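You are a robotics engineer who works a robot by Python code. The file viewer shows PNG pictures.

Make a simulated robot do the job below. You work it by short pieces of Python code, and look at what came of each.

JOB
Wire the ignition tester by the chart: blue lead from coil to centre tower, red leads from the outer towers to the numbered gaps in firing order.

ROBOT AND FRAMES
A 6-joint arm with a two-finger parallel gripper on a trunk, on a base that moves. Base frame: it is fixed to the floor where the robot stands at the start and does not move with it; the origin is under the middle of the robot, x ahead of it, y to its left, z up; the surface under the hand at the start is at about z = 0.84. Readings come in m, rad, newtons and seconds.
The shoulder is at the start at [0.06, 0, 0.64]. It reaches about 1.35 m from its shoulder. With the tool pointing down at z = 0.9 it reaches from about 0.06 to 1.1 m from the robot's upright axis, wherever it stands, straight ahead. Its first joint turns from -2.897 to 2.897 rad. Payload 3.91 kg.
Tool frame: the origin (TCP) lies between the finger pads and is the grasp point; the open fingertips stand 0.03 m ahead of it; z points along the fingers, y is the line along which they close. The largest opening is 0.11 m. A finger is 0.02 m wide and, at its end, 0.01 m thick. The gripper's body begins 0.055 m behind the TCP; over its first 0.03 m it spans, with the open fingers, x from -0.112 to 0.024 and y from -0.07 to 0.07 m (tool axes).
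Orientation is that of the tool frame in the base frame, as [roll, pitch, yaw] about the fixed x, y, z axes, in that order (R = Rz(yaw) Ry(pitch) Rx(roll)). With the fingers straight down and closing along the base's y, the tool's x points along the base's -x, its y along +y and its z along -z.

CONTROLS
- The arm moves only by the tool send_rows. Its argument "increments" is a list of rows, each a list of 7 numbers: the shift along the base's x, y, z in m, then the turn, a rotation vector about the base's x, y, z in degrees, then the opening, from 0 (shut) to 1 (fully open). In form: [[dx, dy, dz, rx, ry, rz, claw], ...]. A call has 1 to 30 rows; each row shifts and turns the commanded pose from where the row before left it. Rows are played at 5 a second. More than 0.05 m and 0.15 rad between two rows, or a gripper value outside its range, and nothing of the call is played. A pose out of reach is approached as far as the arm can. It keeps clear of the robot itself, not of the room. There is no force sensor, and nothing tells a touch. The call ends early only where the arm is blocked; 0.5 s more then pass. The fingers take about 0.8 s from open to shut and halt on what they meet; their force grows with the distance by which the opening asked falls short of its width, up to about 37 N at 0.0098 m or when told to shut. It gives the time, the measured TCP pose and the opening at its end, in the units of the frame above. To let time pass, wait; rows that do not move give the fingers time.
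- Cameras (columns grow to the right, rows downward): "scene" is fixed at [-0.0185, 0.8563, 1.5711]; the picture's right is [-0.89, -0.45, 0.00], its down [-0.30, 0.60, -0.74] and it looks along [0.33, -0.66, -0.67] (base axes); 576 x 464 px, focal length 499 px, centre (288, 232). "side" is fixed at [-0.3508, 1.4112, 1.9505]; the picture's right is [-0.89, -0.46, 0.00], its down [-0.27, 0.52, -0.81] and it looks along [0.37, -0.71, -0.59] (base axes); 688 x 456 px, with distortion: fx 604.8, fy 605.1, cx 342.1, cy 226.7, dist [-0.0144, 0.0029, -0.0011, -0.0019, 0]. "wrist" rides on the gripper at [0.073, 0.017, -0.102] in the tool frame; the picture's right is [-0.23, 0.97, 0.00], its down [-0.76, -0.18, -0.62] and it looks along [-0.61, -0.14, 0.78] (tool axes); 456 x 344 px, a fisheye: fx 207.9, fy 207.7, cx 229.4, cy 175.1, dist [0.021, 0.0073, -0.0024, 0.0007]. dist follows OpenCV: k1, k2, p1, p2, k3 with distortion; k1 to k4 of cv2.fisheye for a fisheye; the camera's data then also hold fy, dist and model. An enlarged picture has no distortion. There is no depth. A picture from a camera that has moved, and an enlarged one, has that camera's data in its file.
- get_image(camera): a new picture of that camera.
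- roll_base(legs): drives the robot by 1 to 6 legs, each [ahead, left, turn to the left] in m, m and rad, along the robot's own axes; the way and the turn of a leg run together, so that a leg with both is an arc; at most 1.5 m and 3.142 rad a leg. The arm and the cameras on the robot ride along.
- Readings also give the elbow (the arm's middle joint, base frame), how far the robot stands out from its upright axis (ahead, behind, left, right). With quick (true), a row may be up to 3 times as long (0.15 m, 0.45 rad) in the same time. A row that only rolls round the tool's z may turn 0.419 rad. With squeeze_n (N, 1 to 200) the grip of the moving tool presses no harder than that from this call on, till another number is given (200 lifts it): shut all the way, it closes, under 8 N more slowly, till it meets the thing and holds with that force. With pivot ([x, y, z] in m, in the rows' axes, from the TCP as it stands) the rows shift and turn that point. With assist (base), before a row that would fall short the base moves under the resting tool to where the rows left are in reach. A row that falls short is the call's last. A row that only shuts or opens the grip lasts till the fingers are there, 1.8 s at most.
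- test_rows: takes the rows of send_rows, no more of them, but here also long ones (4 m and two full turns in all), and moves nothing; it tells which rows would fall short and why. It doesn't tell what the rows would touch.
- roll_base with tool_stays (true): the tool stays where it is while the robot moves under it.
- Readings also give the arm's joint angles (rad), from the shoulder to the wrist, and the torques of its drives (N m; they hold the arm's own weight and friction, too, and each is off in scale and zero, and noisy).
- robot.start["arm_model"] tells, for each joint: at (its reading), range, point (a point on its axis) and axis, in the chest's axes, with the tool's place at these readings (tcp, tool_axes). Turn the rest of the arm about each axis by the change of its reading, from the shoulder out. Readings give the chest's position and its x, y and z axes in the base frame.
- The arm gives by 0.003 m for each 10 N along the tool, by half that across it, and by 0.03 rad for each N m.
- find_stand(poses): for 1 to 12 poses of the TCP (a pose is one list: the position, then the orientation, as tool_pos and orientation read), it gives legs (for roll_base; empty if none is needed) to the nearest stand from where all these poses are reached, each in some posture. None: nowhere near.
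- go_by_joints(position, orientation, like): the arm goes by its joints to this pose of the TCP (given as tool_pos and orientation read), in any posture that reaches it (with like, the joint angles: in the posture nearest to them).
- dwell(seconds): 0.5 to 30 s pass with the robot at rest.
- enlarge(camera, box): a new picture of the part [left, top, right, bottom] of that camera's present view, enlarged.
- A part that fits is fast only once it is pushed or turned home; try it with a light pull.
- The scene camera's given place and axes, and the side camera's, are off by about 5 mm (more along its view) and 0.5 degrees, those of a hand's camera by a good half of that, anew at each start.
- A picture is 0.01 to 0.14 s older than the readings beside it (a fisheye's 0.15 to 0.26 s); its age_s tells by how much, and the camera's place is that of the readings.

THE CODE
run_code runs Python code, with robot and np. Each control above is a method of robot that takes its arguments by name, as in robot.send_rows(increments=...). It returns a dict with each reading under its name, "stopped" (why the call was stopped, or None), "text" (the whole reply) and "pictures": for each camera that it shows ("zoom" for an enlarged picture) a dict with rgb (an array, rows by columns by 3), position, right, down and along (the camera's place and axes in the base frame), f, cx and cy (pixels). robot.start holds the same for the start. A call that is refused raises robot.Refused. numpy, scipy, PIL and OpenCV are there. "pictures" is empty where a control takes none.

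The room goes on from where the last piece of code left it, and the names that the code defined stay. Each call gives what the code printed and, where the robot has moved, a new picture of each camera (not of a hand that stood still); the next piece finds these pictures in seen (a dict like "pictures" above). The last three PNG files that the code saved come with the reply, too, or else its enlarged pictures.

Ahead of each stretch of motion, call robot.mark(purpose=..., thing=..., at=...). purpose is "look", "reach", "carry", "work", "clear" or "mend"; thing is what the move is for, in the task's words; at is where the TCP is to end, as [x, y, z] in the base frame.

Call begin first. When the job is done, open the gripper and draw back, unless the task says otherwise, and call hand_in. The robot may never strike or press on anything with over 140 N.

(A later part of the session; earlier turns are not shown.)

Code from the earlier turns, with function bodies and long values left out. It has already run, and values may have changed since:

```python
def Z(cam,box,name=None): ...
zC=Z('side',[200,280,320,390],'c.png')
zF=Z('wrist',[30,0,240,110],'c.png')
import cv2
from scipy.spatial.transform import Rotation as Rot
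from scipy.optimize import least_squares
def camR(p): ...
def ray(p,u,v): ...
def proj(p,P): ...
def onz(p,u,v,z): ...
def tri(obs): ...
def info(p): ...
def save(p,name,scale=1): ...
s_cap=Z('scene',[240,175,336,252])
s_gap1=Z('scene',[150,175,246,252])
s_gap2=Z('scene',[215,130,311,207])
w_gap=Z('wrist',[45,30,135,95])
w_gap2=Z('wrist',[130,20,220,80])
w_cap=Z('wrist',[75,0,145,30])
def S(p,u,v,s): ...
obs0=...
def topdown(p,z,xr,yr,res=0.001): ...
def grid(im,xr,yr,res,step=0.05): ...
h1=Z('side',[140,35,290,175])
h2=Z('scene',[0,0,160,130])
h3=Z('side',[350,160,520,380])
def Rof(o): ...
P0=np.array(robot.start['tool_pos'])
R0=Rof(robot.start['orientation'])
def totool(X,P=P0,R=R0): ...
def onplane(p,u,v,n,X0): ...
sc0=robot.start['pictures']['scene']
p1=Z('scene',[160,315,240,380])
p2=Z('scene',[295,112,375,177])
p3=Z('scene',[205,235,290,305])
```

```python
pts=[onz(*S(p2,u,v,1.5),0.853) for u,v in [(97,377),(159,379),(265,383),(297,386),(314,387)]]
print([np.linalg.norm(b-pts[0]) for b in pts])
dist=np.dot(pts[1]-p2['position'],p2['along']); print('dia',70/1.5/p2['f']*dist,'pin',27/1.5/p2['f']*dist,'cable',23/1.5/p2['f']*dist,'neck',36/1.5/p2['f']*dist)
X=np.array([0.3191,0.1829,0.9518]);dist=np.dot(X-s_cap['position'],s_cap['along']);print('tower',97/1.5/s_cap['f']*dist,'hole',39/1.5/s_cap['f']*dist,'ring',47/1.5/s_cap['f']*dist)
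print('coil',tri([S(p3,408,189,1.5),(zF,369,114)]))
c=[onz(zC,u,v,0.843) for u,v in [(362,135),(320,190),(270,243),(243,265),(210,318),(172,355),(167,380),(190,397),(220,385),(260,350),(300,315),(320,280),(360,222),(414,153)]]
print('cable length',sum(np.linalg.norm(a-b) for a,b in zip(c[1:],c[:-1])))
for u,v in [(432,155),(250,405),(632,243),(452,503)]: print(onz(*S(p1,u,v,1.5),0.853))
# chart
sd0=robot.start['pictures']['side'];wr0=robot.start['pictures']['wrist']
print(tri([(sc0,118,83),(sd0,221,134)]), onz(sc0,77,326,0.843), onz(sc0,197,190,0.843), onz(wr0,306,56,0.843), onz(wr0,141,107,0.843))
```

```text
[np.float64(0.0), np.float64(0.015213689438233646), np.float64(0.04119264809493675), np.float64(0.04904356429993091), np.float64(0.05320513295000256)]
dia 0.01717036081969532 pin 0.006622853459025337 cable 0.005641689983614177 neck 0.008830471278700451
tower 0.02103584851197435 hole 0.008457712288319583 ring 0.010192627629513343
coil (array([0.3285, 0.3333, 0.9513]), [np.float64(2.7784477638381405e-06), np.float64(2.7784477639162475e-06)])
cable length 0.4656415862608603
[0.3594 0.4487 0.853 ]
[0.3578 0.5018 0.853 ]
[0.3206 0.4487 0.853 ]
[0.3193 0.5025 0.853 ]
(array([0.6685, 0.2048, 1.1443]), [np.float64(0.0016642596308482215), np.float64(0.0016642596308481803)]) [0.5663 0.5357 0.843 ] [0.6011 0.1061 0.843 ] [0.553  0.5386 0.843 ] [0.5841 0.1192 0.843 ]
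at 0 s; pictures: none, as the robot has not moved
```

```python
am=robot.start['arm_model']; JI=[0,1,3,4,5,6]
AT=np.array(am['at'])[JI]; PT=np.array(am['point'])[JI]; AX=np.array(am['axis'])[JI]; AX/=np.linalg.norm(AX,axis=1)[:,None]
RNG=np.array(am['range'])[JI]; TCP0=np.array(am['tcp']); TA0=np.array(am['tool_axes']).T
def rodr(a,t):
    K=np.array([[0,-a[2],a[1]],[a[2],0,-a[0]],[-a[1],a[0],0]]); return np.eye(3)+np.sin(t)*K+(1-np.cos(t))*K@K
def fk(q,chest,full=False):
    cp,cR=chest; R=cR.copy(); t=cp.copy(); pts=[];axs=[]
    for i in range(6):
        pts.append(R@PT[i]+t); axs.append(R@AX[i])
        Ri=rodr(AX[i],q[i]-AT[i]); t=t+R@(PT[i]-Ri@PT[i]); R=R@Ri
    P=R@TCP0+t; Rt=R@TA0
    return (P,Rt,np.array(pts),np.array(axs)) if full else (P,Rt)
def ik(P,R,q0,chest,it=60):
    q=np.array(q0,float)
    for _ in range(it):
        p,r,pts,axs=fk(q,chest,True)
        e=np.r_[P-p,Rot.from_matrix(R@r.T).as_rotvec()*0.3]
        if np.linalg.norm(e)<1e-5: break
        J=np.vstack([np.cross(axs,p-pts).T,axs.T*0.3])
        dq=J.T@np.linalg.solve(J@J.T+1e-5*np.eye(6),e); m=np.abs(dq).max()
        q+=dq*min(1,0.3/m)
    return q,np.linalg.norm(e)
ch0=(np.array(robot.start['chest position']),np.array(robot.start['chest axes']).T)
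q_start=np.array(robot.start['joint angles'])[JI]
print(fk(q_start,ch0))
def Rtilt(az,t,cam_up):
    # hand leans toward azimuth az (deg) by t (deg) from vertical; camera (+x) on upper or lower side
    a=np.radians(az);t=np.radians(t); h=np.array([np.cos(a),np.sin(a),0]);Zu=np.array([0,0,1.])
    z=-(h*np.sin(t)+Zu*np.cos(t)); x=h*np.cos(t)-Zu*np.sin(t)
    if cam_up: x=-x
    return np.stack([x,np.cross(z,x),z],1)
GP=np.array([0.0047,0,0.0247])
def edge_clear(pts):
    s=np.linspace(0,1,40)[:,None]; L=pts[1]+s*(pts[2]-pts[1])
    du=((0.147+0.19*L[:,1])-L[:,0])*0.982
    dz=np.maximum(np.maximum(L[:,2]-0.84,0.70-L[:,2]),0)
    return (np.hypot(np.maximum(du,0),dz)).min()-0.065
picks={'A':(0.355,0.47,90),'B':(0.64,-0.02,-95),'C':(0.725,-0.07,170),'D':(0.715,-0.365,110),'E':(0.6,-0.40,108),'F':(0.42,-0.175,-160),'blue':(0.315,-0.11,-103),'H':(0.21,-0.075,-80),'dragged':(0.35,-0.2,90),'dragged2':(0.55,-0.2,120)}
ins={'C':(0.319,0.183,-101),'coil':(0.329,0.333,110),'T1':(0.279,0.19,-120),'T2':(0.296,0.216,115),'T3':(0.327,0.223,120),'T4':(0.353,0.206,82),'T5':(0.359,0.176,-101),'T8':(0.285,0.16,-146),'G1':(0.488,0.328,100),'G3':(0.469,0.233,109),'G5':(0.45,0.136,-61),'G5b':(0.45,0.136,-141),'G8':(0.421,-0.011,-101),'G2':(0.478,0.28,119),'G2b':(0.478,0.28,39)}
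def ikbest(P,R,ch):
    best=None
    for j6 in (-2,0,2):
        a=-np.arctan2(P[1]-ch[0][1],P[0]-ch[0][0])
        q,e=ik(P,R,[a,0.1,1.4,0,1.5,j6],ch)
        q[5]=(q[5]+np.pi)%(2*np.pi)-np.pi
        if e<1e-3 and q[4]>0: return q
    return q*np.nan
for b in [(-0.2,0.08),(-0.28,0.1)]:
    ch=(np.array([0.06+b[0],b[1],0.64]),np.eye(3)); print(b)
    for D,z,up in ((picks,0.8485,False),(ins,0.972,True)):
        for k,(x,y,az) in D.items():
            R=Rtilt(az,45,up); P=np.array([x,y,z])-R@GP; q=ikbest(P,R,ch)
            print('  ',k,q.round(2),'LIM' if ((q<RNG[:,0])|(q>RNG[:,1])).any() else '',round(edge_clear(fk(q,ch,True)[2]),3))
print(onz(sd0,530,392,0),onz(sd0,640,455,0))
```

```text
(array([0.5469, 0.3587, 1.229 ]), array([[-1.    ,  0.    ,  0.0005],
       [ 0.    ,  1.    ,  0.0004],
       [-0.0005,  0.0004, -1.    ]]))
(-0.2, 0.08)
   A [-0.84  0.31  1.68 -0.5   1.77  2.46]  0.187
   B [ 0.32  0.42  1.52  0.76  1.47 -1.99]  0.105
   C [ 0.17  0.27  1.73 -0.02  0.36  0.02]  0.147
   D [ 0.35  0.49  1.4  -0.8   0.86  1.29]  0.081
   E [ 0.44  0.35  1.62 -0.84  0.77  1.32]  0.129
   F [ 0.64 -0.06  2.13  0.93  0.82 -1.57]  0.23
   blue [ 0.68 -0.01  2.08  0.69  1.51 -2.23]  0.221
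   H [ 0.68 -0.1   2.17  0.48  1.7  -2.52]  0.235
   dragged [ 0.24 -0.07  2.14 -0.91  1.07  1.79]  0.232
   dragged2 [ 0.23  0.13  1.92 -0.9   0.72  1.41]  0.187
   C [ 0.13 -0.26  2.09  0.81  1.35  1.43]  0.239
   coil [-0.78 -0.    1.85 -0.7   1.66 -1.07]  0.225
   T1 [ 0.09 -0.43  2.21  0.79  1.12  1.73]  0.239
   T2 [-0.66 -0.2   2.04 -0.76  1.54 -1.22]  0.237
   T3 [-0.64 -0.17  2.02 -0.78  1.46 -1.3 ]  0.237
   T4 [-0.51  0.02  1.83 -0.61  1.8  -0.9 ]  0.219
   T5 [ 0.14 -0.19  2.03  0.81  1.34  1.42]  0.238
   T8 [ 0.04 -0.52  2.26  0.6   0.82  2.22]  0.239
   G1 [-0.6   0.24  1.55 -0.71  1.7  -1.11]  0.181
   G3 [-0.51  0.09  1.75 -0.77  1.51 -1.26]  0.206
   G5 [0.13 0.16 1.66 0.62 1.81 0.93]  0.18
   G5b [ 0.1  -0.2   2.04  0.73  0.84  1.99]  0.238
   G8 [0.44 0.01 1.84 0.75 1.55 1.2 ]  0.217
   G2 [-0.57  0.09  1.74 -0.79  1.43 -1.34]  0.207
   G2b [-0.39  0.38  1.36 -0.25  2.16 -0.35] LIM 0.135
(-0.28, 0.1)
   A [-0.74  0.38  1.58 -0.56  1.75  2.37]  0.246
   B [ 0.32  0.56  1.29  0.76  1.53 -1.92]  0.125
   C [ 0.18  0.41  1.53 -0.    0.42 -0.  ]  0.18
   D [ 0.34  0.65  1.15 -0.75  0.94  1.21]  0.092
   E [ 0.42  0.48  1.42 -0.79  0.83  1.26]  0.158
   F [ 0.59  0.07  1.99  0.92  0.79 -1.51]  0.286
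   blue [ 0.63  0.11  1.94  0.71  1.49 -2.18]  0.276
   H [ 0.62  0.03  2.04  0.52  1.68 -2.47]  0.295
   dragged [ 0.24  0.07  1.99 -0.9   1.07  1.78]  0.284
   dragged2 [ 0.23  0.26  1.75 -0.87  0.75  1.36]  0.23
   C [ 0.15 -0.12  1.96  0.81  1.35  1.4 ]  0.318
   coil [-0.67  0.08  1.76 -0.74  1.6  -1.16]  0.294
   T1 [ 0.12 -0.28  2.1   0.81  1.11  1.67]  0.32
   T2 [-0.54 -0.1   1.95 -0.79  1.45 -1.31]  0.317
   T3 [-0.52 -0.08  1.93 -0.8   1.38 -1.38]  0.316
   T4 [-0.43  0.12  1.71 -0.65  1.76 -0.98]  0.279
   T5 [ 0.15 -0.05  1.9   0.81  1.35  1.4 ]  0.31
   T8 [ 0.08 -0.37  2.17  0.66  0.8   2.12]  0.32
   G1 [-0.52  0.34  1.42 -0.73  1.68 -1.19]  0.233
   G3 [-0.43  0.19  1.62 -0.79  1.47 -1.34]  0.263
   G5 [0.14 0.29 1.48 0.63 1.85 0.95]  0.218
   G5b [ 0.12 -0.06  1.91  0.75  0.84  1.96]  0.313
   G8 [0.42 0.14 1.68 0.76 1.55 1.24]  0.266
   G2 [-0.48  0.19  1.62 -0.8   1.39 -1.42]  0.265
   G2b [-0.33  0.51  1.16 -0.31  2.21 -0.44] LIM 0.166
[-0.2993 -0.3054  0.    ] [-0.7232 -0.2068 -0.    ]
at 0 s; pictures: none, as the robot has not moved
```

```python
robot.mark(purpose='reach',thing='blue lead',at=[0.35,0.44,1.228])
st=robot.roll_base(legs=[[-0.2,0.08,0]])
print(st['text'])
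```

```text
t: 1.9
tool_pos: [0.3488, 0.4385, 1.2279]
orientation: [-3.14, -0.002, 3.141]
finger_gap: 0.11
joint angles: [-0.635, 0.084, 0.0, 1.182, -0.002, 1.876, 0.635]
joint torques: [-2.22, -19.34, 3.21, -23.86, -0.21, 0.29, 0.13]
elbow: [-0.0628, 0.1357, 1.2261]
robot x, y, heading: [-0.1993, 0.0795, -0.003]
stands out: [0.666, 0.305, 0.43, 0.305]
chest position: [-0.1385, 0.0798, 0.6388]
chest axes: [[1.0, -0.0016, -0.0027], [0.0016, 1.0, -0.0014], [0.0027, 0.0014, 1.0]]
at 2 s; pictures: scene, wrist, side
```

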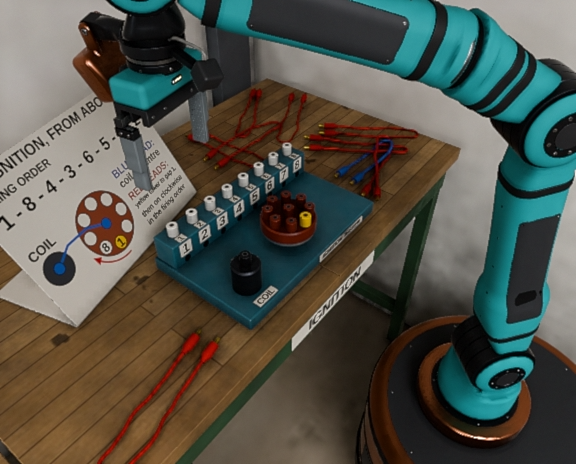

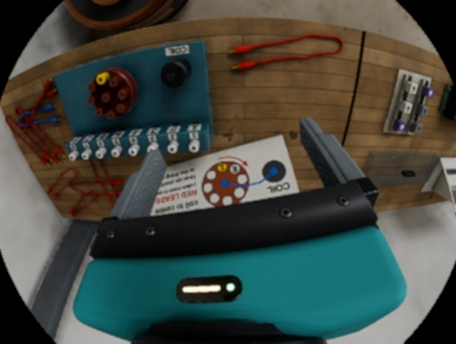

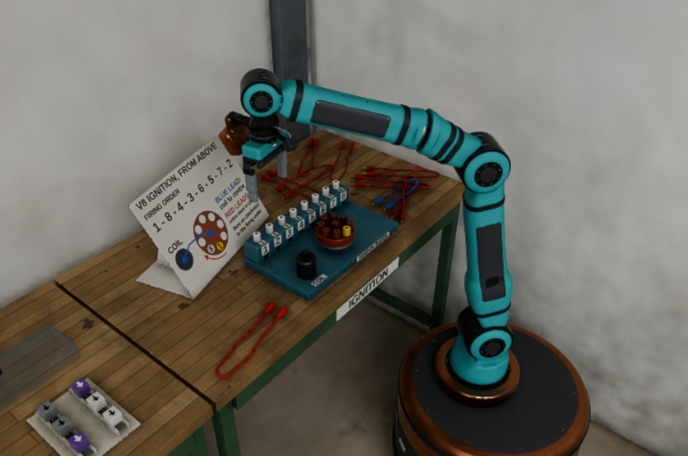

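```python
st1=st
q1=Z('scene',[330,115,426,205]); save(q1,'a.png',2)
w1cap=Z('wrist',[82,62,142,122]); save(w1cap,'b.png',2)
w1gap=Z('wrist',[60,125,215,170]); save(w1gap,'c.png',2)
```

```text
at 2 s; pictures: a.png, b.png, c.png
```

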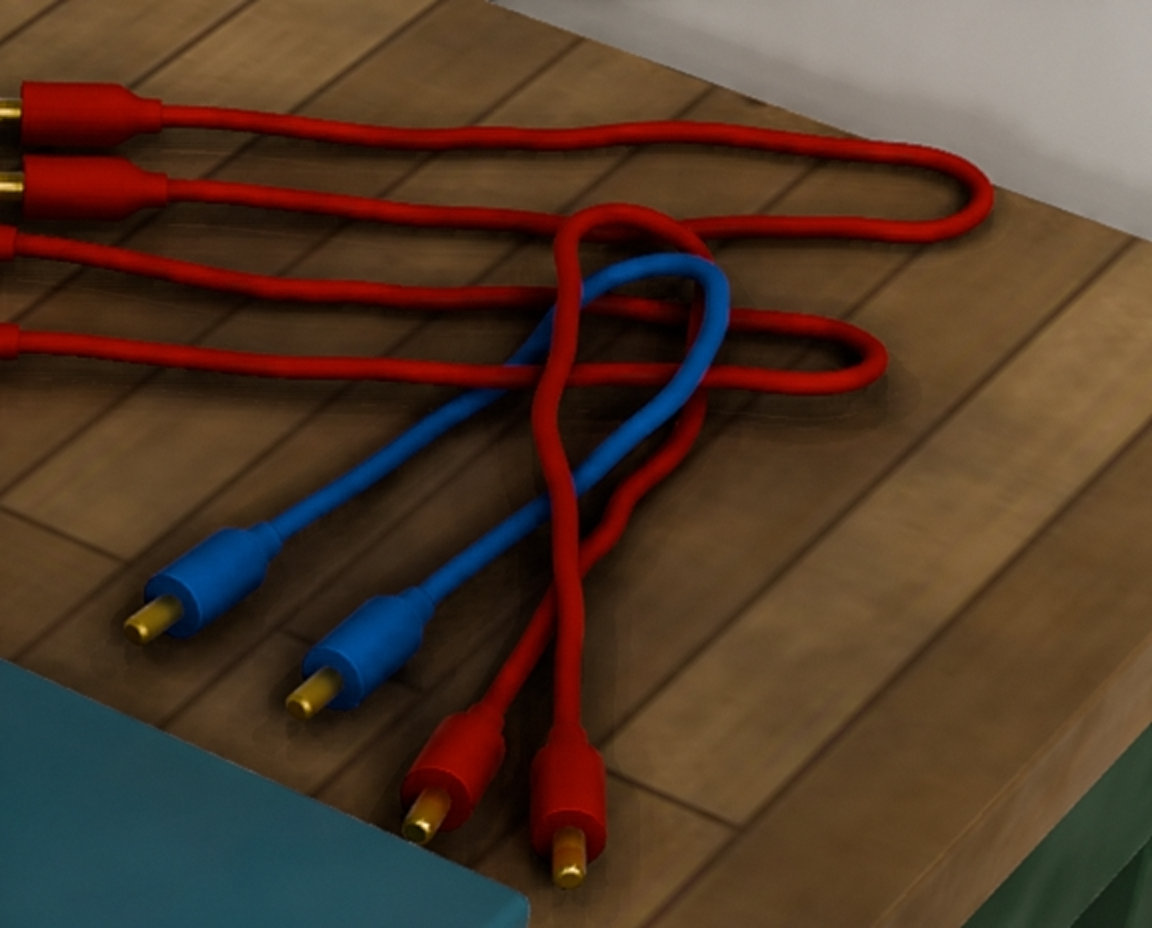

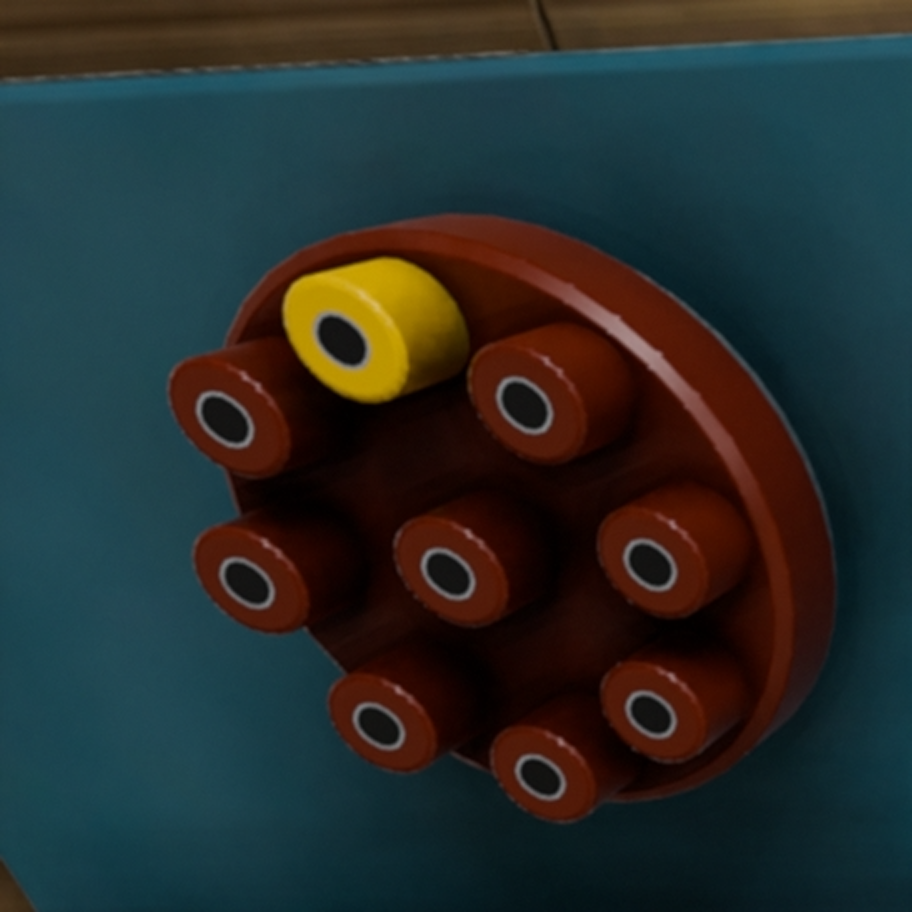

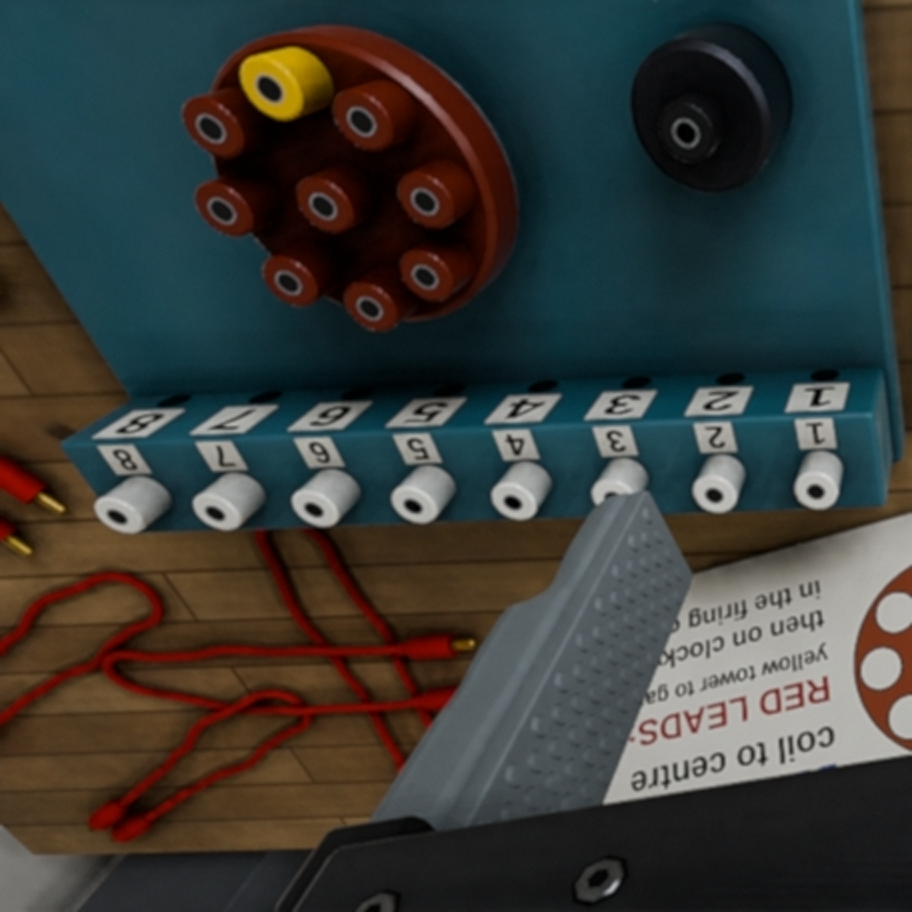

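```python
SOCK={k:tri(o)[0] for k,o in obs0.items()}
for k,(u,v),(u2,v2) in [('T1',(589,361),(342,341)),('T2',(461,409),(524,405)),('T8',(624,271),(224,420))]:
    SOCK[k]=onz(*S(s_cap,u,v,1.5),0.952)
SOCK['coil']=np.array([0.3285,0.3333,0.9513])
CAL={'scene':np.zeros(6),'side':np.zeros(6),'wrist':np.zeros(6)}
def which(p):
    if np.linalg.norm(p['position']-sc0['position'])<1e-3: return 'scene'
    if np.linalg.norm(p['position']-sd0['position'])<1e-3: return 'side'
    return 'wrist'
def cor(p,c=None):
    if p.get('cor'): return p
    c=CAL[which(p)] if c is None else c
    R=camR(p); U,_,V=np.linalg.svd(R); R=U@V
    q=dict(p); q['position']=p['position']+R.T@c[:3]
    R2=Rot.from_rotvec(c[3:]).as_matrix().T@R
    q['right'],q['down'],q['along']=R2; q['cor']=True
    return q
def patch(p,X,half=0.012,res=0.0002):
    g=np.arange(-half,half+res/2,res); A,B=np.meshgrid(g,g,indexing='ij')
    P=np.stack([X[0]-A.ravel(),X[1]-B.ravel(),np.full(A.size,X[2])],1)
    uv=proj(p,P).reshape(A.shape+(2,)).astype(np.float32)
    return cv2.remap(p['rgb'],uv[...,0],uv[...,1],cv2.INTER_LINEAR),g
def findhole(p,X,gap,search=0.007):
    pc=cor(p); uv=proj(pc,X)[0]; H,W=p['rgb'].shape[:2]
    if not(8<uv[0]<W-8 and 8<uv[1]<H-8): return None
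    res=0.0002; im,g=patch(pc,X,search+0.0066,res); im=im.astype(np.float32)
    ch=im[...,1:].mean(2) if gap else im.min(2)
    t=np.arange(-32,33)*res; r=np.hypot(*np.meshgrid(t,t))
    T=(r>0.0042).astype(np.float32) if gap else np.exp(-((r-0.0046)/0.0006)**2).astype(np.float32)
    m=cv2.matchTemplate(ch,T,cv2.TM_CCOEFF_NORMED); i,j=np.unravel_index(m.argmax(),m.shape)
    if not(0<i<m.shape[0]-1 and 0<j<m.shape[1]-1): return None
    di=0.5*(m[i-1,j]-m[i+1,j])/(m[i-1,j]-2*m[i,j]+m[i+1,j]); dj=0.5*(m[i,j-1]-m[i,j+1])/(m[i,j-1]-2*m[i,j]+m[i,j+1])
    Y=np.array([X[0]-(g[0]+(i+di+32)*res),X[1]-(g[0]+(j+dj+32)*res),X[2]])
    return proj(pc,Y)[0],float(m[i,j]),Y
OBS=[]
def addobs(p,view,keys=None,thr=0.7,search=0.007):
    out=[]
    for k in (keys or SOCK):
        r=findhole(p,SOCK[k],k[0]=='G',search)
        if r and r[1]>thr:
            OBS.append((info(p),view,k,r[0])); out.append((k,round(r[1],2),((r[2]-SOCK[k])[:2]*1000).round(1).tolist()))
    return out
def zoomat(cam,X,half,name=None,scale=1.5):
    p=cor(CUR[cam]); uv=proj(p,X)[0]; H,W=p['rgb'].shape[:2]
    hy=half if cam=='wrist' else half*H/W
    u=np.clip(uv[0],half,W-half);v=np.clip(uv[1],hy,H-hy)
    z=Z(cam,[int(u-half),int(v-hy),int(u+half),int(v+hy)])
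    if name: save(z,name,scale)
    return z
CUR=dict(seen)
for p in (s_cap,s_gap1,s_gap2,p3): print('scene',addobs(p,'scene'))
for p in (w_gap,w_gap2,w_cap): print('w0',addobs(p,'w0'))
print('w0',addobs(zF,'w0',['coil','T1','T2','T8']))
w1a=Z('wrist',[60,130,130,170]);w1b=Z('wrist',[140,125,210,165]);w1c=Z('wrist',[150,50,200,100])
for p in (w1cap,w1a,w1b,w1c): print('w1',addobs(p,'w1'))
for k in ('C','G2','G6','coil'): print('side',addobs(zoomat('side',SOCK[k],57),'side',search=0.012))
```

```text
scene [('C', 0.95, [-0.2, -0.9]), ('T3', 0.95, [0.0, -0.5]), ('T4', 0.94, [-0.3, -0.3]), ('T5', 0.94, [-0.1, -0.8]), ('T6', 0.94, [-0.1, -1.3]), ('T7', 0.94, [-0.4, -1.2]), ('T1', 0.95, [-0.2, 0.2]), ('T2', 0.94, [-0.1, 0.1]), ('T8', 0.95, [-0.0, -0.0])]
scene [('G1', 0.96, [1.3, 1.6]), ('G2', 0.96, [0.4, 1.3]), ('G3', 0.96, [-0.0, 0.4]), ('G4', 0.96, [-0.1, -0.1])]
scene [('T5', 0.94, [-0.1, -0.8]), ('T6', 0.94, [-0.1, -1.3]), ('T7', 0.94, [-0.4, -1.2]), ('G4', 0.96, [-0.1, -0.2]), ('G5', 0.95, [-0.1, -1.2]), ('G6', 0.95, [0.0, -1.9]), ('G7', 0.96, [0.0, -2.8]), ('G8', 0.95, [0.3, -3.5]), ('T8', 0.74, [-0.1, -0.0])]
scene [('coil', 0.94, [0.2, -0.0])]
w0 [('T4', 0.84, [0.4, 0.3]), ('T5', 0.85, [0.4, 0.8]), ('T6', 0.84, [0.7, 0.9]), ('G4', 0.94, [0.2, 0.2]), ('G5', 0.94, [0.5, 0.8]), ('G6', 0.94, [0.6, 1.7]), ('G7', 0.94, [0.9, 2.2]), ('G8', 0.94, [0.9, 3.1])]
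w0 [('G1', 0.95, [-1.2, -1.6]), ('G2', 0.95, [-0.6, -1.0]), ('G3', 0.95, [-0.3, -0.6]), ('G4', 0.93, [0.4, 0.4])]
w0 [('C', 0.87, [0.5, 0.7]), ('T3', 0.89, [0.3, 0.2]), ('T4', 0.85, [0.4, 0.4]), ('T5', 0.85, [0.4, 0.8]), ('T6', 0.85, [0.7, 1.0]), ('T7', 0.84, [0.7, 1.1])]
w0 [('coil', 0.78, [-0.7, -1.8]), ('T1', 0.76, [1.8, 0.9]), ('T2', 0.77, [1.3, 0.3]), ('T8', 0.74, [1.9, 1.5])]
w1 [('C', 0.89, [-3.9, 1.7]), ('T3', 0.89, [-4.2, 1.4]), ('T4', 0.88, [-4.6, 1.7]), ('T5', 0.89, [-4.4, 2.0]), ('T6', 0.89, [-4.0, 2.0]), ('T7', 0.89, [-3.7, 2.0]), ('T1', 0.89, [-2.8, 2.1]), ('T2', 0.88, [-3.3, 1.7]), ('T8', 0.89, [-2.6, 2.6])]
w1 [('T4', 0.89, [-4.6, 1.8]), ('T5', 0.88, [-4.4, 2.1]), ('T6', 0.89, [-4.0, 2.1]), ('G5', 0.94, [-5.5, 2.4]), ('G6', 0.94, [-5.1, 3.0]), ('G7', 0.94, [-4.6, 3.1]), ('G8', 0.94, [-4.0, 3.5])]
w1 [('G2', 0.96, [-7.1, 1.2])]
w1 [('coil', 0.86, [-5.0, -0.3])]
side [('T3', 0.91, [-12.1, 11.3]), ('G7', 0.72, [7.9, 0.1]), ('T2', 0.9, [-11.6, 11.8]), ('coil', 0.91, [-11.8, 9.7])]
side [('coil', 0.9, [-12.0, 9.8])]
side [('C', 0.91, [-12.0, 11.6])]
side [('T2', 0.91, [-11.7, 11.9]), ('coil', 0.89, [-11.9, 9.9])]
at 2 s; pictures: 032_zoom.png, 033_zoom.png, 034_zoom.png
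```

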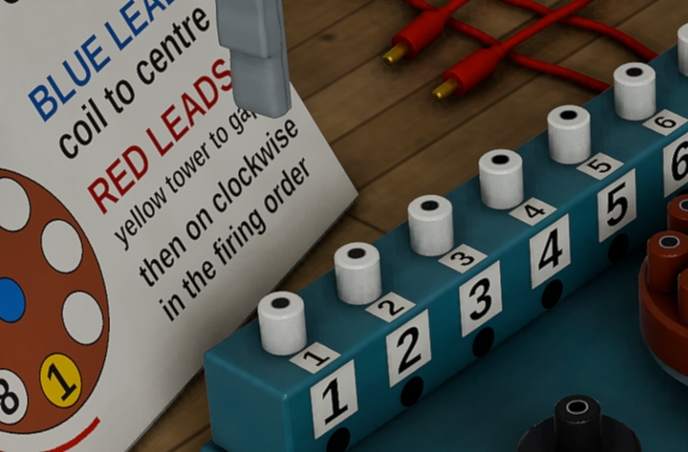

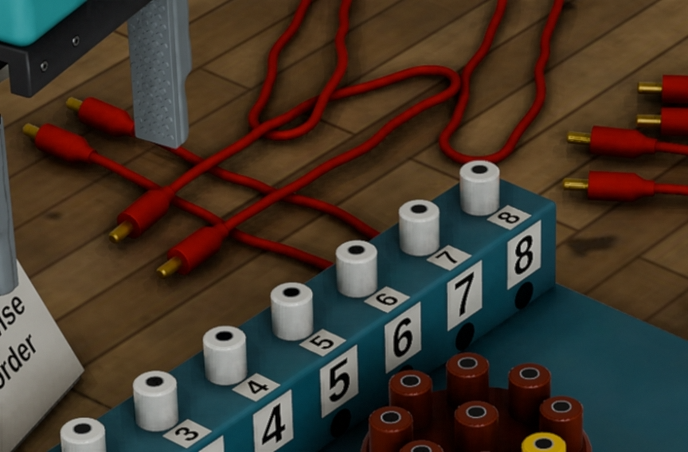

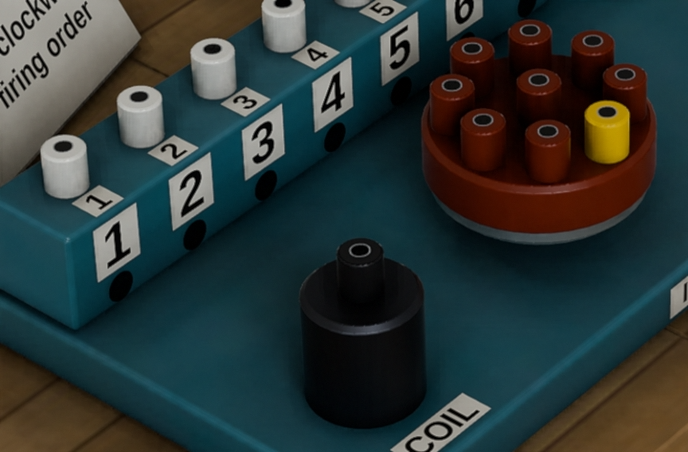

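```python
OBS=[o for o in OBS if not(o[1]=='side' and o[2]=='G7')]
def layout(m):
    cx,cy,yaw,zT,rr,ph,gu,gv,pit,zG,cu,cv,zc=m
    U=np.array([np.cos(yaw),np.sin(yaw),0]);V=np.array([-np.sin(yaw),np.cos(yaw),0]);C=np.array([cx,cy,0]);Zu=np.array([0,0,1.])
    D={'C':C+zT*Zu,'coil':C+cu*U+cv*V+zc*Zu}
    for i in range(8):
        a=np.pi+ph-i*np.pi/4; D['T%d'%(i+1)]=C+rr*(np.cos(a)*U+np.sin(a)*V)+zT*Zu
        D['G%d'%(i+1)]=C+gu*U+(gv+(3.5-i)*pit)*V+zG*Zu
    return D
LM=np.array([0.319,0.183,-0.19,0.952,0.04,0,0.137,0,0.049,0.953,-0.019,0.149,0.952])
EXTRA=[]  # (picture, view, point name, uv)
XP={}
VOFF={}
def bundle(verbose=True):
    global LM,SOCK
    allo=OBS+EXTRA
    views=sorted({o[1] for o in allo}-{'scene','side'}); xk=sorted({o[2] for o in EXTRA})
    def unpack(x):
        cal={'scene':x[13:19],'side':x[19:25],'wrist':x[25:31]}
        vo={v:x[31+6*i:37+6*i] for i,v in enumerate(views)}; n=31+6*len(views)
        xp={k:x[n+3*i:n+3*i+3] for i,k in enumerate(xk)}
        return x[:13],cal,vo,xp
    groups={}
    for p,v,k,uv in allo: groups.setdefault((v,p['f'],p['cx'],p['cy']),[p,v,[],[]]); g=groups[(v,p['f'],p['cx'],p['cy'])]; g[2].append(k); g[3].append(uv)
    def res(x,split=False):
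        m,cal,vo,xp=unpack(x); D=layout(m); D.update(xp); r=[];per={}
        for p,v,ks,uvs in groups.values():
            c=cal[v] if v in cal else cal['wrist']+vo[v]
            e=(proj(cor(p,c),np.array([D[k] for k in ks]))-np.array(uvs))/np.array([[1.5 if k in xp else 0.5] for k in ks]); r.append(e.ravel()); per.setdefault(v,[]).extend(e.ravel())
        if split: return per
        for k,s in (('scene',1),('side',1),('wrist',0.55)): r.append(cal[k]/(s*np.array([.004,.004,.008,.007,.007,.007])))
        for v in views: r.append(vo[v]/np.array([.0004]*3+[.0015]*3))
        return np.concatenate(r)
    x0=np.concatenate([LM,CAL['scene'],CAL['side'],CAL['wrist']]+[VOFF.get(v,np.zeros(6)) for v in views]+[XP[k] for k in xk])
    s=least_squares(res,x0,x_scale=0.001,loss='soft_l1',f_scale=2)
    LM,cal,vo,xp=unpack(s.x); CAL.update(cal); VOFF.update(vo); XP.update(xp); SOCK=layout(LM)
    sd=np.sqrt(np.diag(np.linalg.inv(s.jac.T@s.jac)))
    if verbose:
        print('layout',LM);print('sd',sd[:13]);print(CAL);print('sd wrist',sd[25:31])
        print({v:round(float(np.std(e)),2) for v,e in res(s.x,True).items()}); print({v:(o*1000).round(1).tolist() for v,o in vo.items()}); print(xp)
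bundle()
zs=[zoomat('side',SOCK[k],57) for k in ('C','G2','G6','coil')]
OBS=[o for o in OBS if o[1]!='side']
for z in zs: print(addobs(z,'side'))
print(addobs(w1b,'w1',['G1']))
bundle()
save(Z('wrist',[120,130,190,200]),'a.png',2);save(Z('wrist',[280,105,350,175]),'b.png',2)
```

```text
layout [ 0.3152  0.1798 -0.1915  0.9442  0.0412  0.0007  0.1405  0.0003  0.0501  0.9413 -0.0202  0.1505  0.9442]
sd [0.0029 0.0026 0.0025 0.0036 0.0002 0.0011 0.0005 0.0002 0.0002 0.0036 0.0002 0.0006 0.0035]
{'scene': array([ 0.0029,  0.0032,  0.0072, -0.0022,  0.0018, -0.0074]), 'side': array([-0.0005,  0.0001, -0.0027,  0.0022,  0.0002, -0.0028]), 'wrist': array([ 0.0001,  0.0012, -0.0009,  0.0022,  0.0002,  0.0023])}
sd wrist [0.002  0.002  0.0036 0.0018 0.002  0.0022]
{'scene': 0.11, 'w0': 0.26, 'w1': 0.15, 'side': 0.24}
{'w0': [-0.0, 0.1, -0.1, -0.2, -0.4, -0.1], 'w1': [0.0, -0.0, 0.1, 0.6, 0.5, 0.4]}
{}
[('C', 0.91, [-0.0, 0.1]), ('coil', 0.93, [0.1, -0.1]), ('T1', 0.9, [0.0, 0.1]), ('T2', 0.93, [0.1, -0.0]), ('T3', 0.94, [0.0, -0.0]), ('G3', 0.95, [-0.1, 0.0]), ('T4', 0.93, [0.0, -0.0]), ('G4', 0.94, [-0.1, 0.1]), ('T5', 0.93, [0.0, 0.1]), ('G5', 0.94, [-0.1, 0.1]), ('T6', 0.92, [0.0, 0.2]), ('G6', 0.94, [-0.1, 0.2]), ('T7', 0.91, [0.0, 0.1]), ('G7', 0.94, [-0.1, 0.3]), ('T8', 0.92, [0.1, 0.1])]
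[('coil', 0.92, [0.1, -0.1]), ('G1', 0.95, [-0.1, -0.0]), ('G2', 0.95, [-0.1, -0.0]), ('G3', 0.95, [-0.1, 0.0]), ('T4', 0.93, [-0.0, -0.0]), ('G4', 0.94, [-0.1, 0.1]), ('G5', 0.94, [-0.1, 0.1]), ('G6', 0.95, [-0.1, 0.2])]
[('C', 0.92, [0.0, -0.1]), ('T1', 0.89, [0.0, -0.1]), ('G2', 0.95, [0.0, -0.1]), ('T3', 0.92, [0.1, -0.1]), ('G3', 0.95, [-0.0, -0.1]), ('T4', 0.92, [0.1, -0.2]), ('G4', 0.95, [-0.0, -0.0]), ('T5', 0.93, [0.0, -0.1]), ('G5', 0.95, [-0.0, 0.0]), ('T6', 0.91, [0.0, 0.0]), ('G6', 0.94, [-0.0, 0.1]), ('T7', 0.92, [0.1, -0.0]), ('G7', 0.94, [-0.1, 0.1]), ('T8', 0.9, [0.1, -0.0]), ('G8', 0.94, [-0.1, 0.2])]
[('C', 0.92, [-0.1, 0.2]), ('coil', 0.93, [-0.0, 0.0]), ('T1', 0.9, [-0.1, 0.2]), ('G1', 0.95, [-0.2, 0.1]), ('T2', 0.92, [-0.1, 0.2]), ('G2', 0.95, [-0.2, 0.1]), ('T3', 0.93, [-0.1, 0.1]), ('G3', 0.95, [-0.2, 0.2]), ('T4', 0.92, [-0.1, 0.1]), ('T5', 0.92, [-0.1, 0.2]), ('T6', 0.91, [-0.1, 0.3]), ('T7', 0.9, [-0.1, 0.2]), ('T8', 0.9, [-0.1, 0.2])]
[('G1', 0.95, [0.3, -0.4])]
layout [ 0.3152  0.1797 -0.1913  0.9442  0.0412  0.0006  0.1405  0.0003  0.0501  0.9414 -0.0202  0.1506  0.9443]
sd [0.0028 0.0026 0.0023 0.0033 0.0001 0.001  0.0005 0.0002 0.0002 0.0034 0.0002 0.0006 0.0033]
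{'scene': array([ 0.0029,  0.0031,  0.0073, -0.0022,  0.0019, -0.0076]), 'side': array([-0.0005,  0.0004, -0.0034,  0.0024,  0.0002, -0.0029]), 'wrist': array([ 0.0001,  0.0013, -0.0009,  0.0023,  0.0001,  0.0021])}
sd wrist [0.002  0.002  0.0034 0.0017 0.0019 0.0021]
{'scene': 0.11, 'w0': 0.27, 'w1': 0.15, 'side': 0.2}
{'w0': [-0.0, 0.1, -0.1, -0.2, -0.4, -0.1], 'w1': [0.0, -0.0, 0.1, 0.6, 0.4, 0.4]}
{}
at 2 s; pictures: a.png, b.png
```

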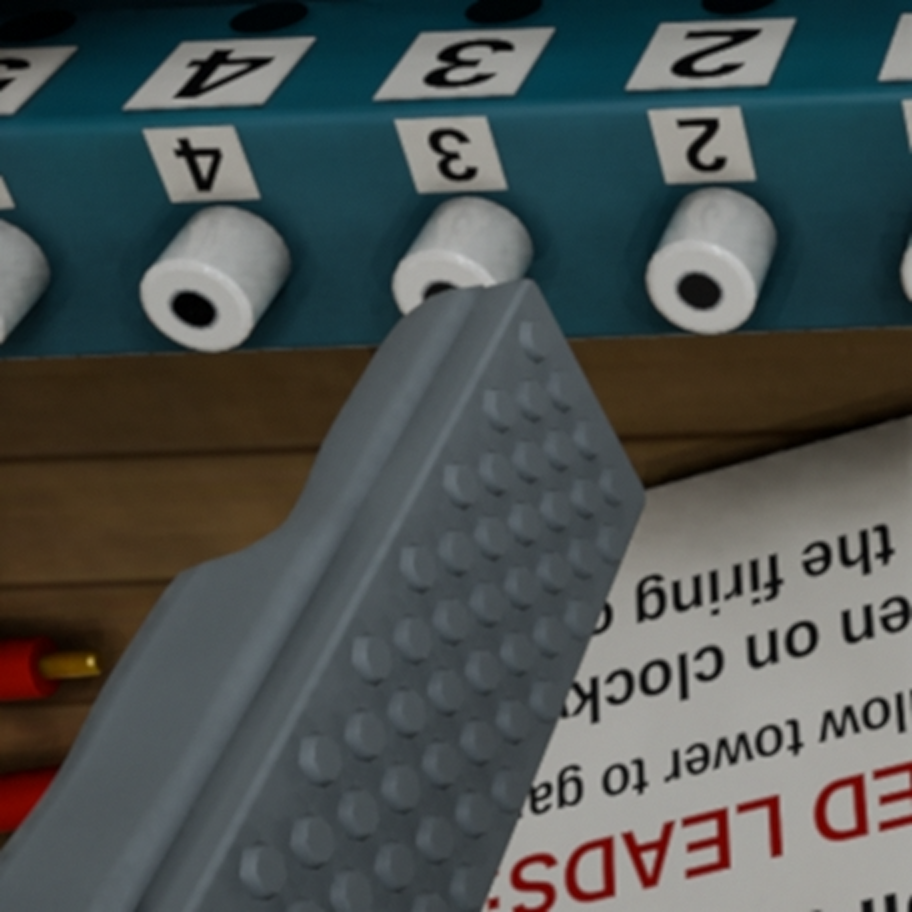

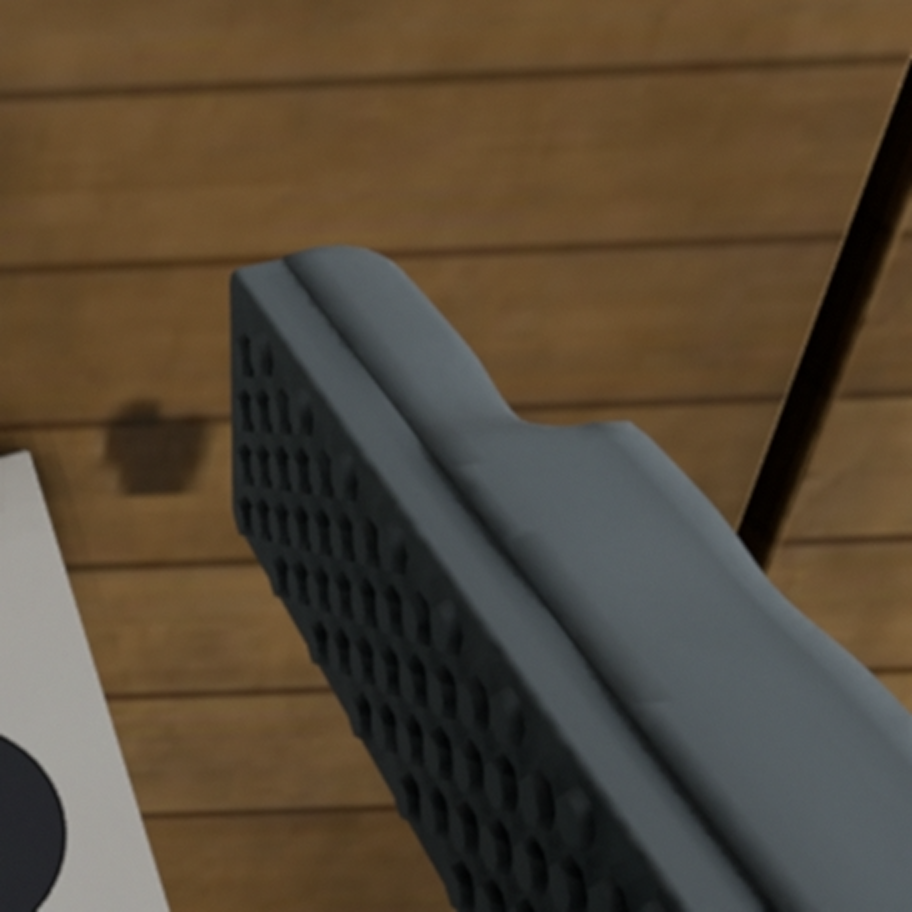

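```python
fa=Z('wrist',[120,130,190,200]); fb=Z('wrist',[280,105,350,175])
def pose(s): return np.array(s['tool_pos']),Rof(s['orientation'])
P,R=pose(st1)
for p,y,pts in ((fa,-0.055,[(531,279),(645,495)]),(fb,0.055,[(231,273),(237,530)])):
    for u,v in pts:
        print(totool(onplane(*S(cor(p),u,v,2),R[:,1],P+R[:,1]*y),P,R), totool(onplane(*S(p,u,v,2),R[:,1],P+R[:,1]*y),P,R))
save(Z('scene',[365,128,410,170]),'a.png',2)
q2=Z('side',[345,155,445,230]);save(q2,'b.png',1.7)
q3=Z('wrist',[5,80,75,170]);save(q3,'c.png',2)
```

```text
[ 0.0067 -0.055   0.0298] [ 0.0068 -0.055   0.0308]
[-0.0118 -0.055   0.0298] [-0.0116 -0.055   0.0308]
[0.0028 0.055  0.0369] [0.0028 0.055  0.0388]
[-0.0176  0.055   0.0363] [-0.0175  0.055   0.038 ]
at 2 s; pictures: a.png, b.png, c.png
```

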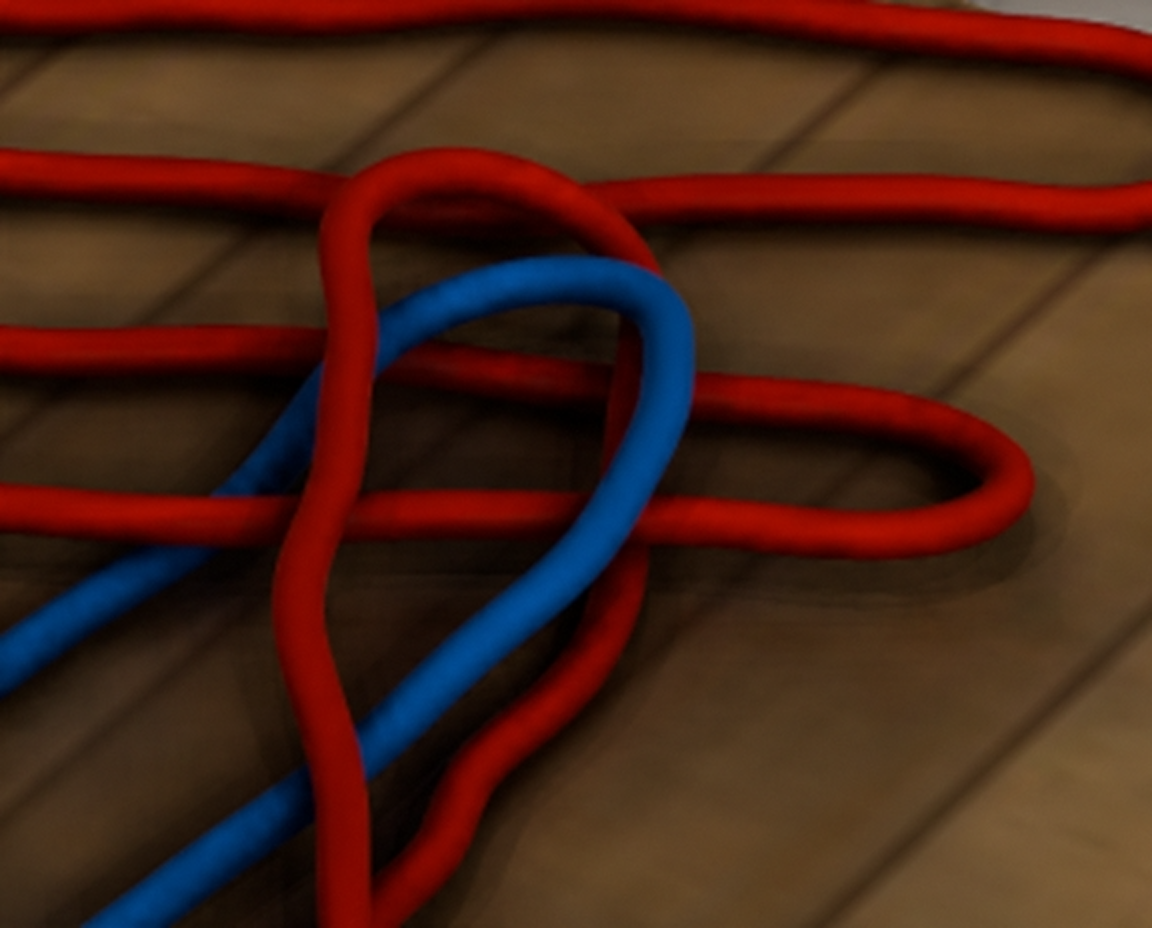

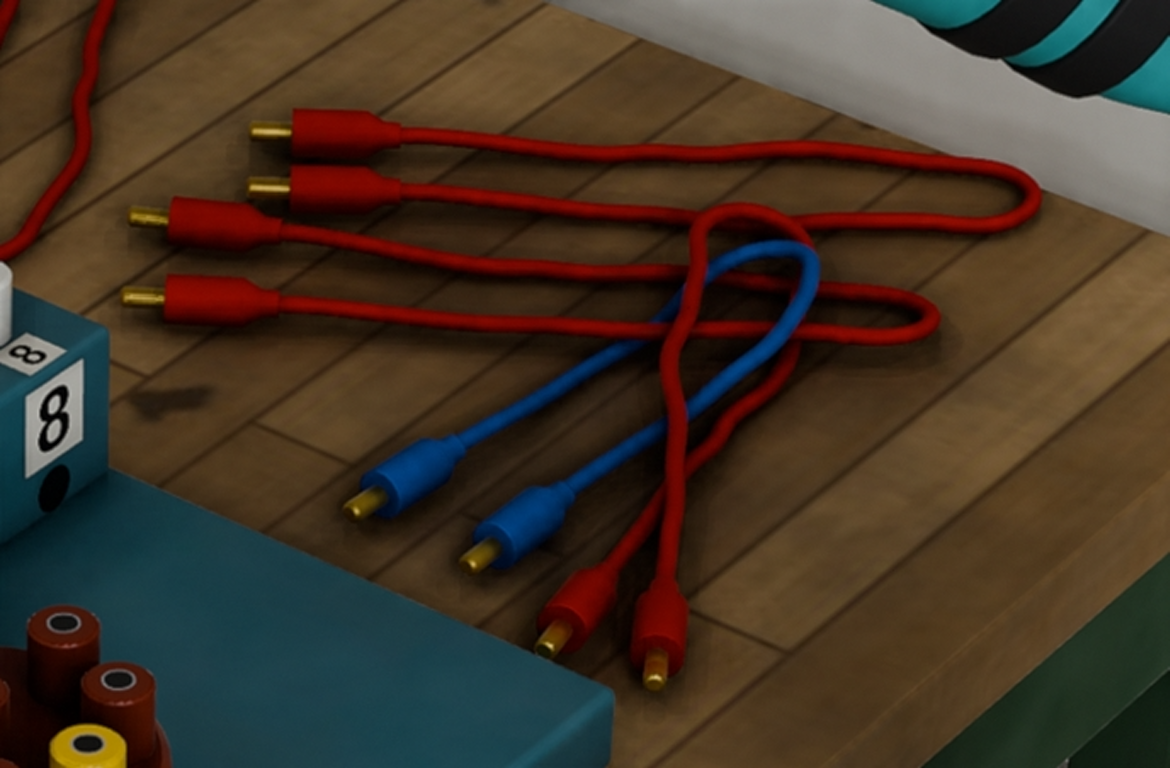

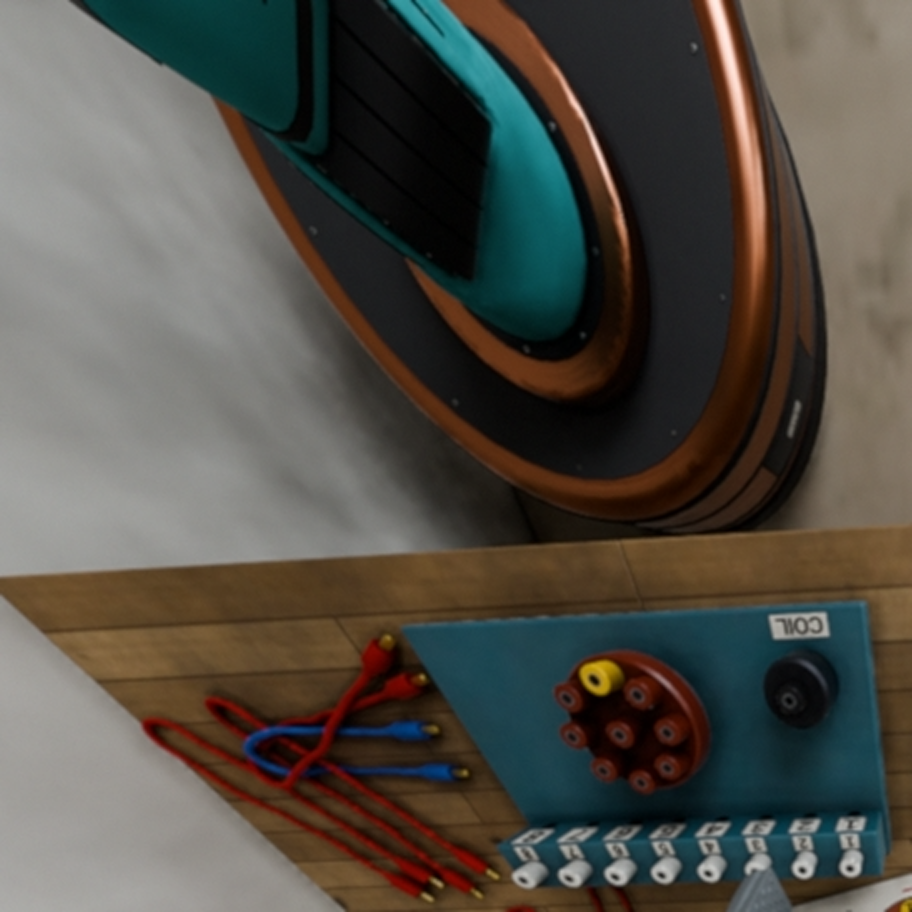

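```python
def T2(a,b): return tri([(cor(a[0]),)+a[1:],(cor(b[0]),)+b[1:]])
for k,a,b in [('b2',(302,707),(434,730)),('b1',(140,631),(464,773)),('h1',(418,830),(423,681)),('h2',(568,874),(388,641))]:
    print(k,T2(S(q1,*a,2),S(q3,*b,2)))
print('pin',T2(S(s_gap2,800,157,1.5),S(w_gap,272,722,2)),T2(S(s_gap2,803,62,1.5),S(w_gap,238,792,2)))
print('plate corner',T2(S(q1,528,903,2),S(q3,402,627,2)))
print('loop',T2(S(q1,690,265,2),S(q3,250,745,2)),T2(S(q1,620,215,2),S(q3,290,785,2)))
for z in (0.845,0.848):
  print(onz(*S(cor(q1),302,707,2),z),onz(*S(cor(q1),422,600,2),z))

CH=(np.array(st1['chest position']),np.array(st1['chest axes']).T)
def RR(psi,tau):
    a=np.radians(psi);t=np.radians(tau); h=np.array([np.cos(a),np.sin(a),0]);Zu=np.array([0,0,1.])
    z=-(h*np.sin(t)+Zu*np.cos(t)); x=h*np.cos(t)-Zu*np.sin(t)
    return np.stack([x,np.cross(z,x),z],1)
from scipy.interpolate import PchipInterpolator
STATE=dict(st=st1,P=np.array(st1['tool_pos']),R=Rof(st1['orientation']),psi=180.,tau=0.,claw=1.0)
# hand outline points (tool frame) for clearance checks
HP={'finger':[(x,y,z) for x in(-.01,.01) for y in(-.025,.025) for z in(.03,0,-.05)],
    'rail':[(x,y,z) for x in(-.024,.024) for y in(-.07,-.035,0,.035,.07) for z in(-.055,-.11)],
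    'cam':[(x,y,z) for x,z in((.06,-.09),(.09,-.1),(.1,-.118),(.09,-.135)) for y in(0,.035)],
    'copper':[(x,y,z) for x,z in((-.05,-.06),(-.07,-.055),(-.09,-.07),(-.112,-.085),(-.112,-.1),(-.09,-.15)) for y in(-.035,0,.035)],
    'wrist':[(x,y,z) for x in(-.055,.055) for y in(-.07,.07) for z in(-.16,-.26)]}
def gp(): return STATE['P']+STATE['R']@GP
def plan(wps,step=0.035,rstep=7.0):
    """wps: list of (x,y,z,psi,tau,claw_gap_m) for the grip point GP; smooth curve through them"""
    W=np.array([np.r_[gp(),STATE['psi'],STATE['tau'],STATE['claw']*0.11]]+[np.r_[w] for w in wps],float)
    d=np.diff(W,axis=0); c=np.maximum.reduce([np.linalg.norm(d[:,:3],axis=1)/step,np.hypot(d[:,3],d[:,4])/rstep,np.full(len(d),1e-3)])
    s=np.r_[0,np.cumsum(c)]; f=PchipInterpolator(s,W); ss=np.linspace(0,s[-1],600); D=f(ss); dd=np.diff(D,axis=0)
    L=np.r_[0,np.cumsum(np.maximum.reduce([np.linalg.norm(dd[:,:3],axis=1)/step,np.hypot(dd[:,3],dd[:,4])/rstep,np.full(len(dd),1e-6)]))]
    n=max(1,int(np.ceil(L[-1]-1e-3))); return f(np.interp(np.linspace(0,L[-1],n+1)[1:],L,ss))
def torows(Wp):
    P,R=STATE['P'],STATE['R']; rows=[];poses=[]
    for w in Wp:
        R2=RR(w[3],w[4]); P2=w[:3]-R2@GP
        rows.append([float(a) for a in np.r_[P2-P,np.degrees(Rot.from_matrix(R2@R.T).as_rotvec()),np.clip(w[5]/0.11,0,1)]]); P,R=P2,R2; poses.append((P,R))
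    return rows,poses
def check(wps,**k):
    Wp=plan(wps,**k); rows,poses=torows(Wp); q=np.array(STATE['st']['joint angles'])[JI]; Q=[];wall=9;low={a:9 for a in HP};ec=9
    for P,R in poses:
        q,e=ik(P,R,q,CH); Q.append(q); ec=min(ec,edge_clear(fk(q,CH,True)[2]))
        for a,pts in HP.items():
            X=np.array(pts)@R.T+P; low[a]=min(low[a],X[:,2].min()); wall=min(wall,((X[:,1]+0.365+0.194*X[:,0])*0.982).min())
    Q=np.array(Q); print('rows',len(rows),'qmin',Q.min(0).round(2),'qmax',Q.max(0).round(2),'dq',np.abs(np.diff(Q,axis=0)).max().round(2) if len(Q)>1 else 0,'LIMIT!' if ((Q<RNG[:,0]+.02)|(Q>RNG[:,1]-.02)).any() else 'ok')
    print(' wall %.3f edge %.3f'%(wall,ec),{a:round(float(b),3) for a,b in low.items()})
check([(0.30,0.15,1.16,215,12,0.07),(0.262,-0.10,0.96,257,38,0.04),(0.262,-0.12,0.90,257,45,0.036)])
```

```text
b2 (array([ 0.2758, -0.0821,  0.8406]), [np.float64(0.0016114095341241011), np.float64(0.0016114095341240645)])
b1 (array([ 0.3206, -0.0906,  0.8415]), [np.float64(0.0012425805185838272), np.float64(0.0012425805185837678)])
h1 (array([ 0.2357, -0.0521,  0.8394]), [np.float64(0.0013659276880310291), np.float64(0.001365927688030771)])
h2 (array([ 0.2005, -0.0548,  0.8378]), [np.float64(0.0014398629445570542), np.float64(0.0014398629445571143)])
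pin (array([ 0.4439, -0.166 ,  0.8434]), [np.float64(0.00021435741964861404), np.float64(0.00021435741964857152)]) (array([ 0.4657, -0.2138,  0.8431]), [np.float64(0.00012482382469998577), np.float64(0.00012482382469992777)])
plate corner (array([ 0.198 , -0.0102,  0.8609]), [np.float64(4.46757776598897e-05), np.float64(4.467577765998045e-05)])
loop (array([ 0.2434, -0.2493,  0.8729]), [np.float64(0.0022588729850371594), np.float64(0.002258872985037171)]) (array([ 0.2851, -0.333 ,  0.8265]), [np.float64(0.005297716328589091), np.float64(0.005297716328589097)])
[ 0.274 -0.074  0.845] [ 0.2642 -0.1266  0.845 ]
[ 0.2728 -0.0701  0.848 ] [ 0.263  -0.1226  0.848 ]
rows 20 qmin [-0.6  -0.33  1.24 -0.02  1.56 -2.23] qmax [0.77 0.04 2.07 0.65 1.85 0.53] dq 0.2 ok
 wall 0.051 edge 0.214 {'finger': 0.893, 'rail': 0.943, 'cam': 0.928, 'copper': 0.999, 'wrist': 0.995}
at 2 s; pictures: none, as the robot has not moved
```

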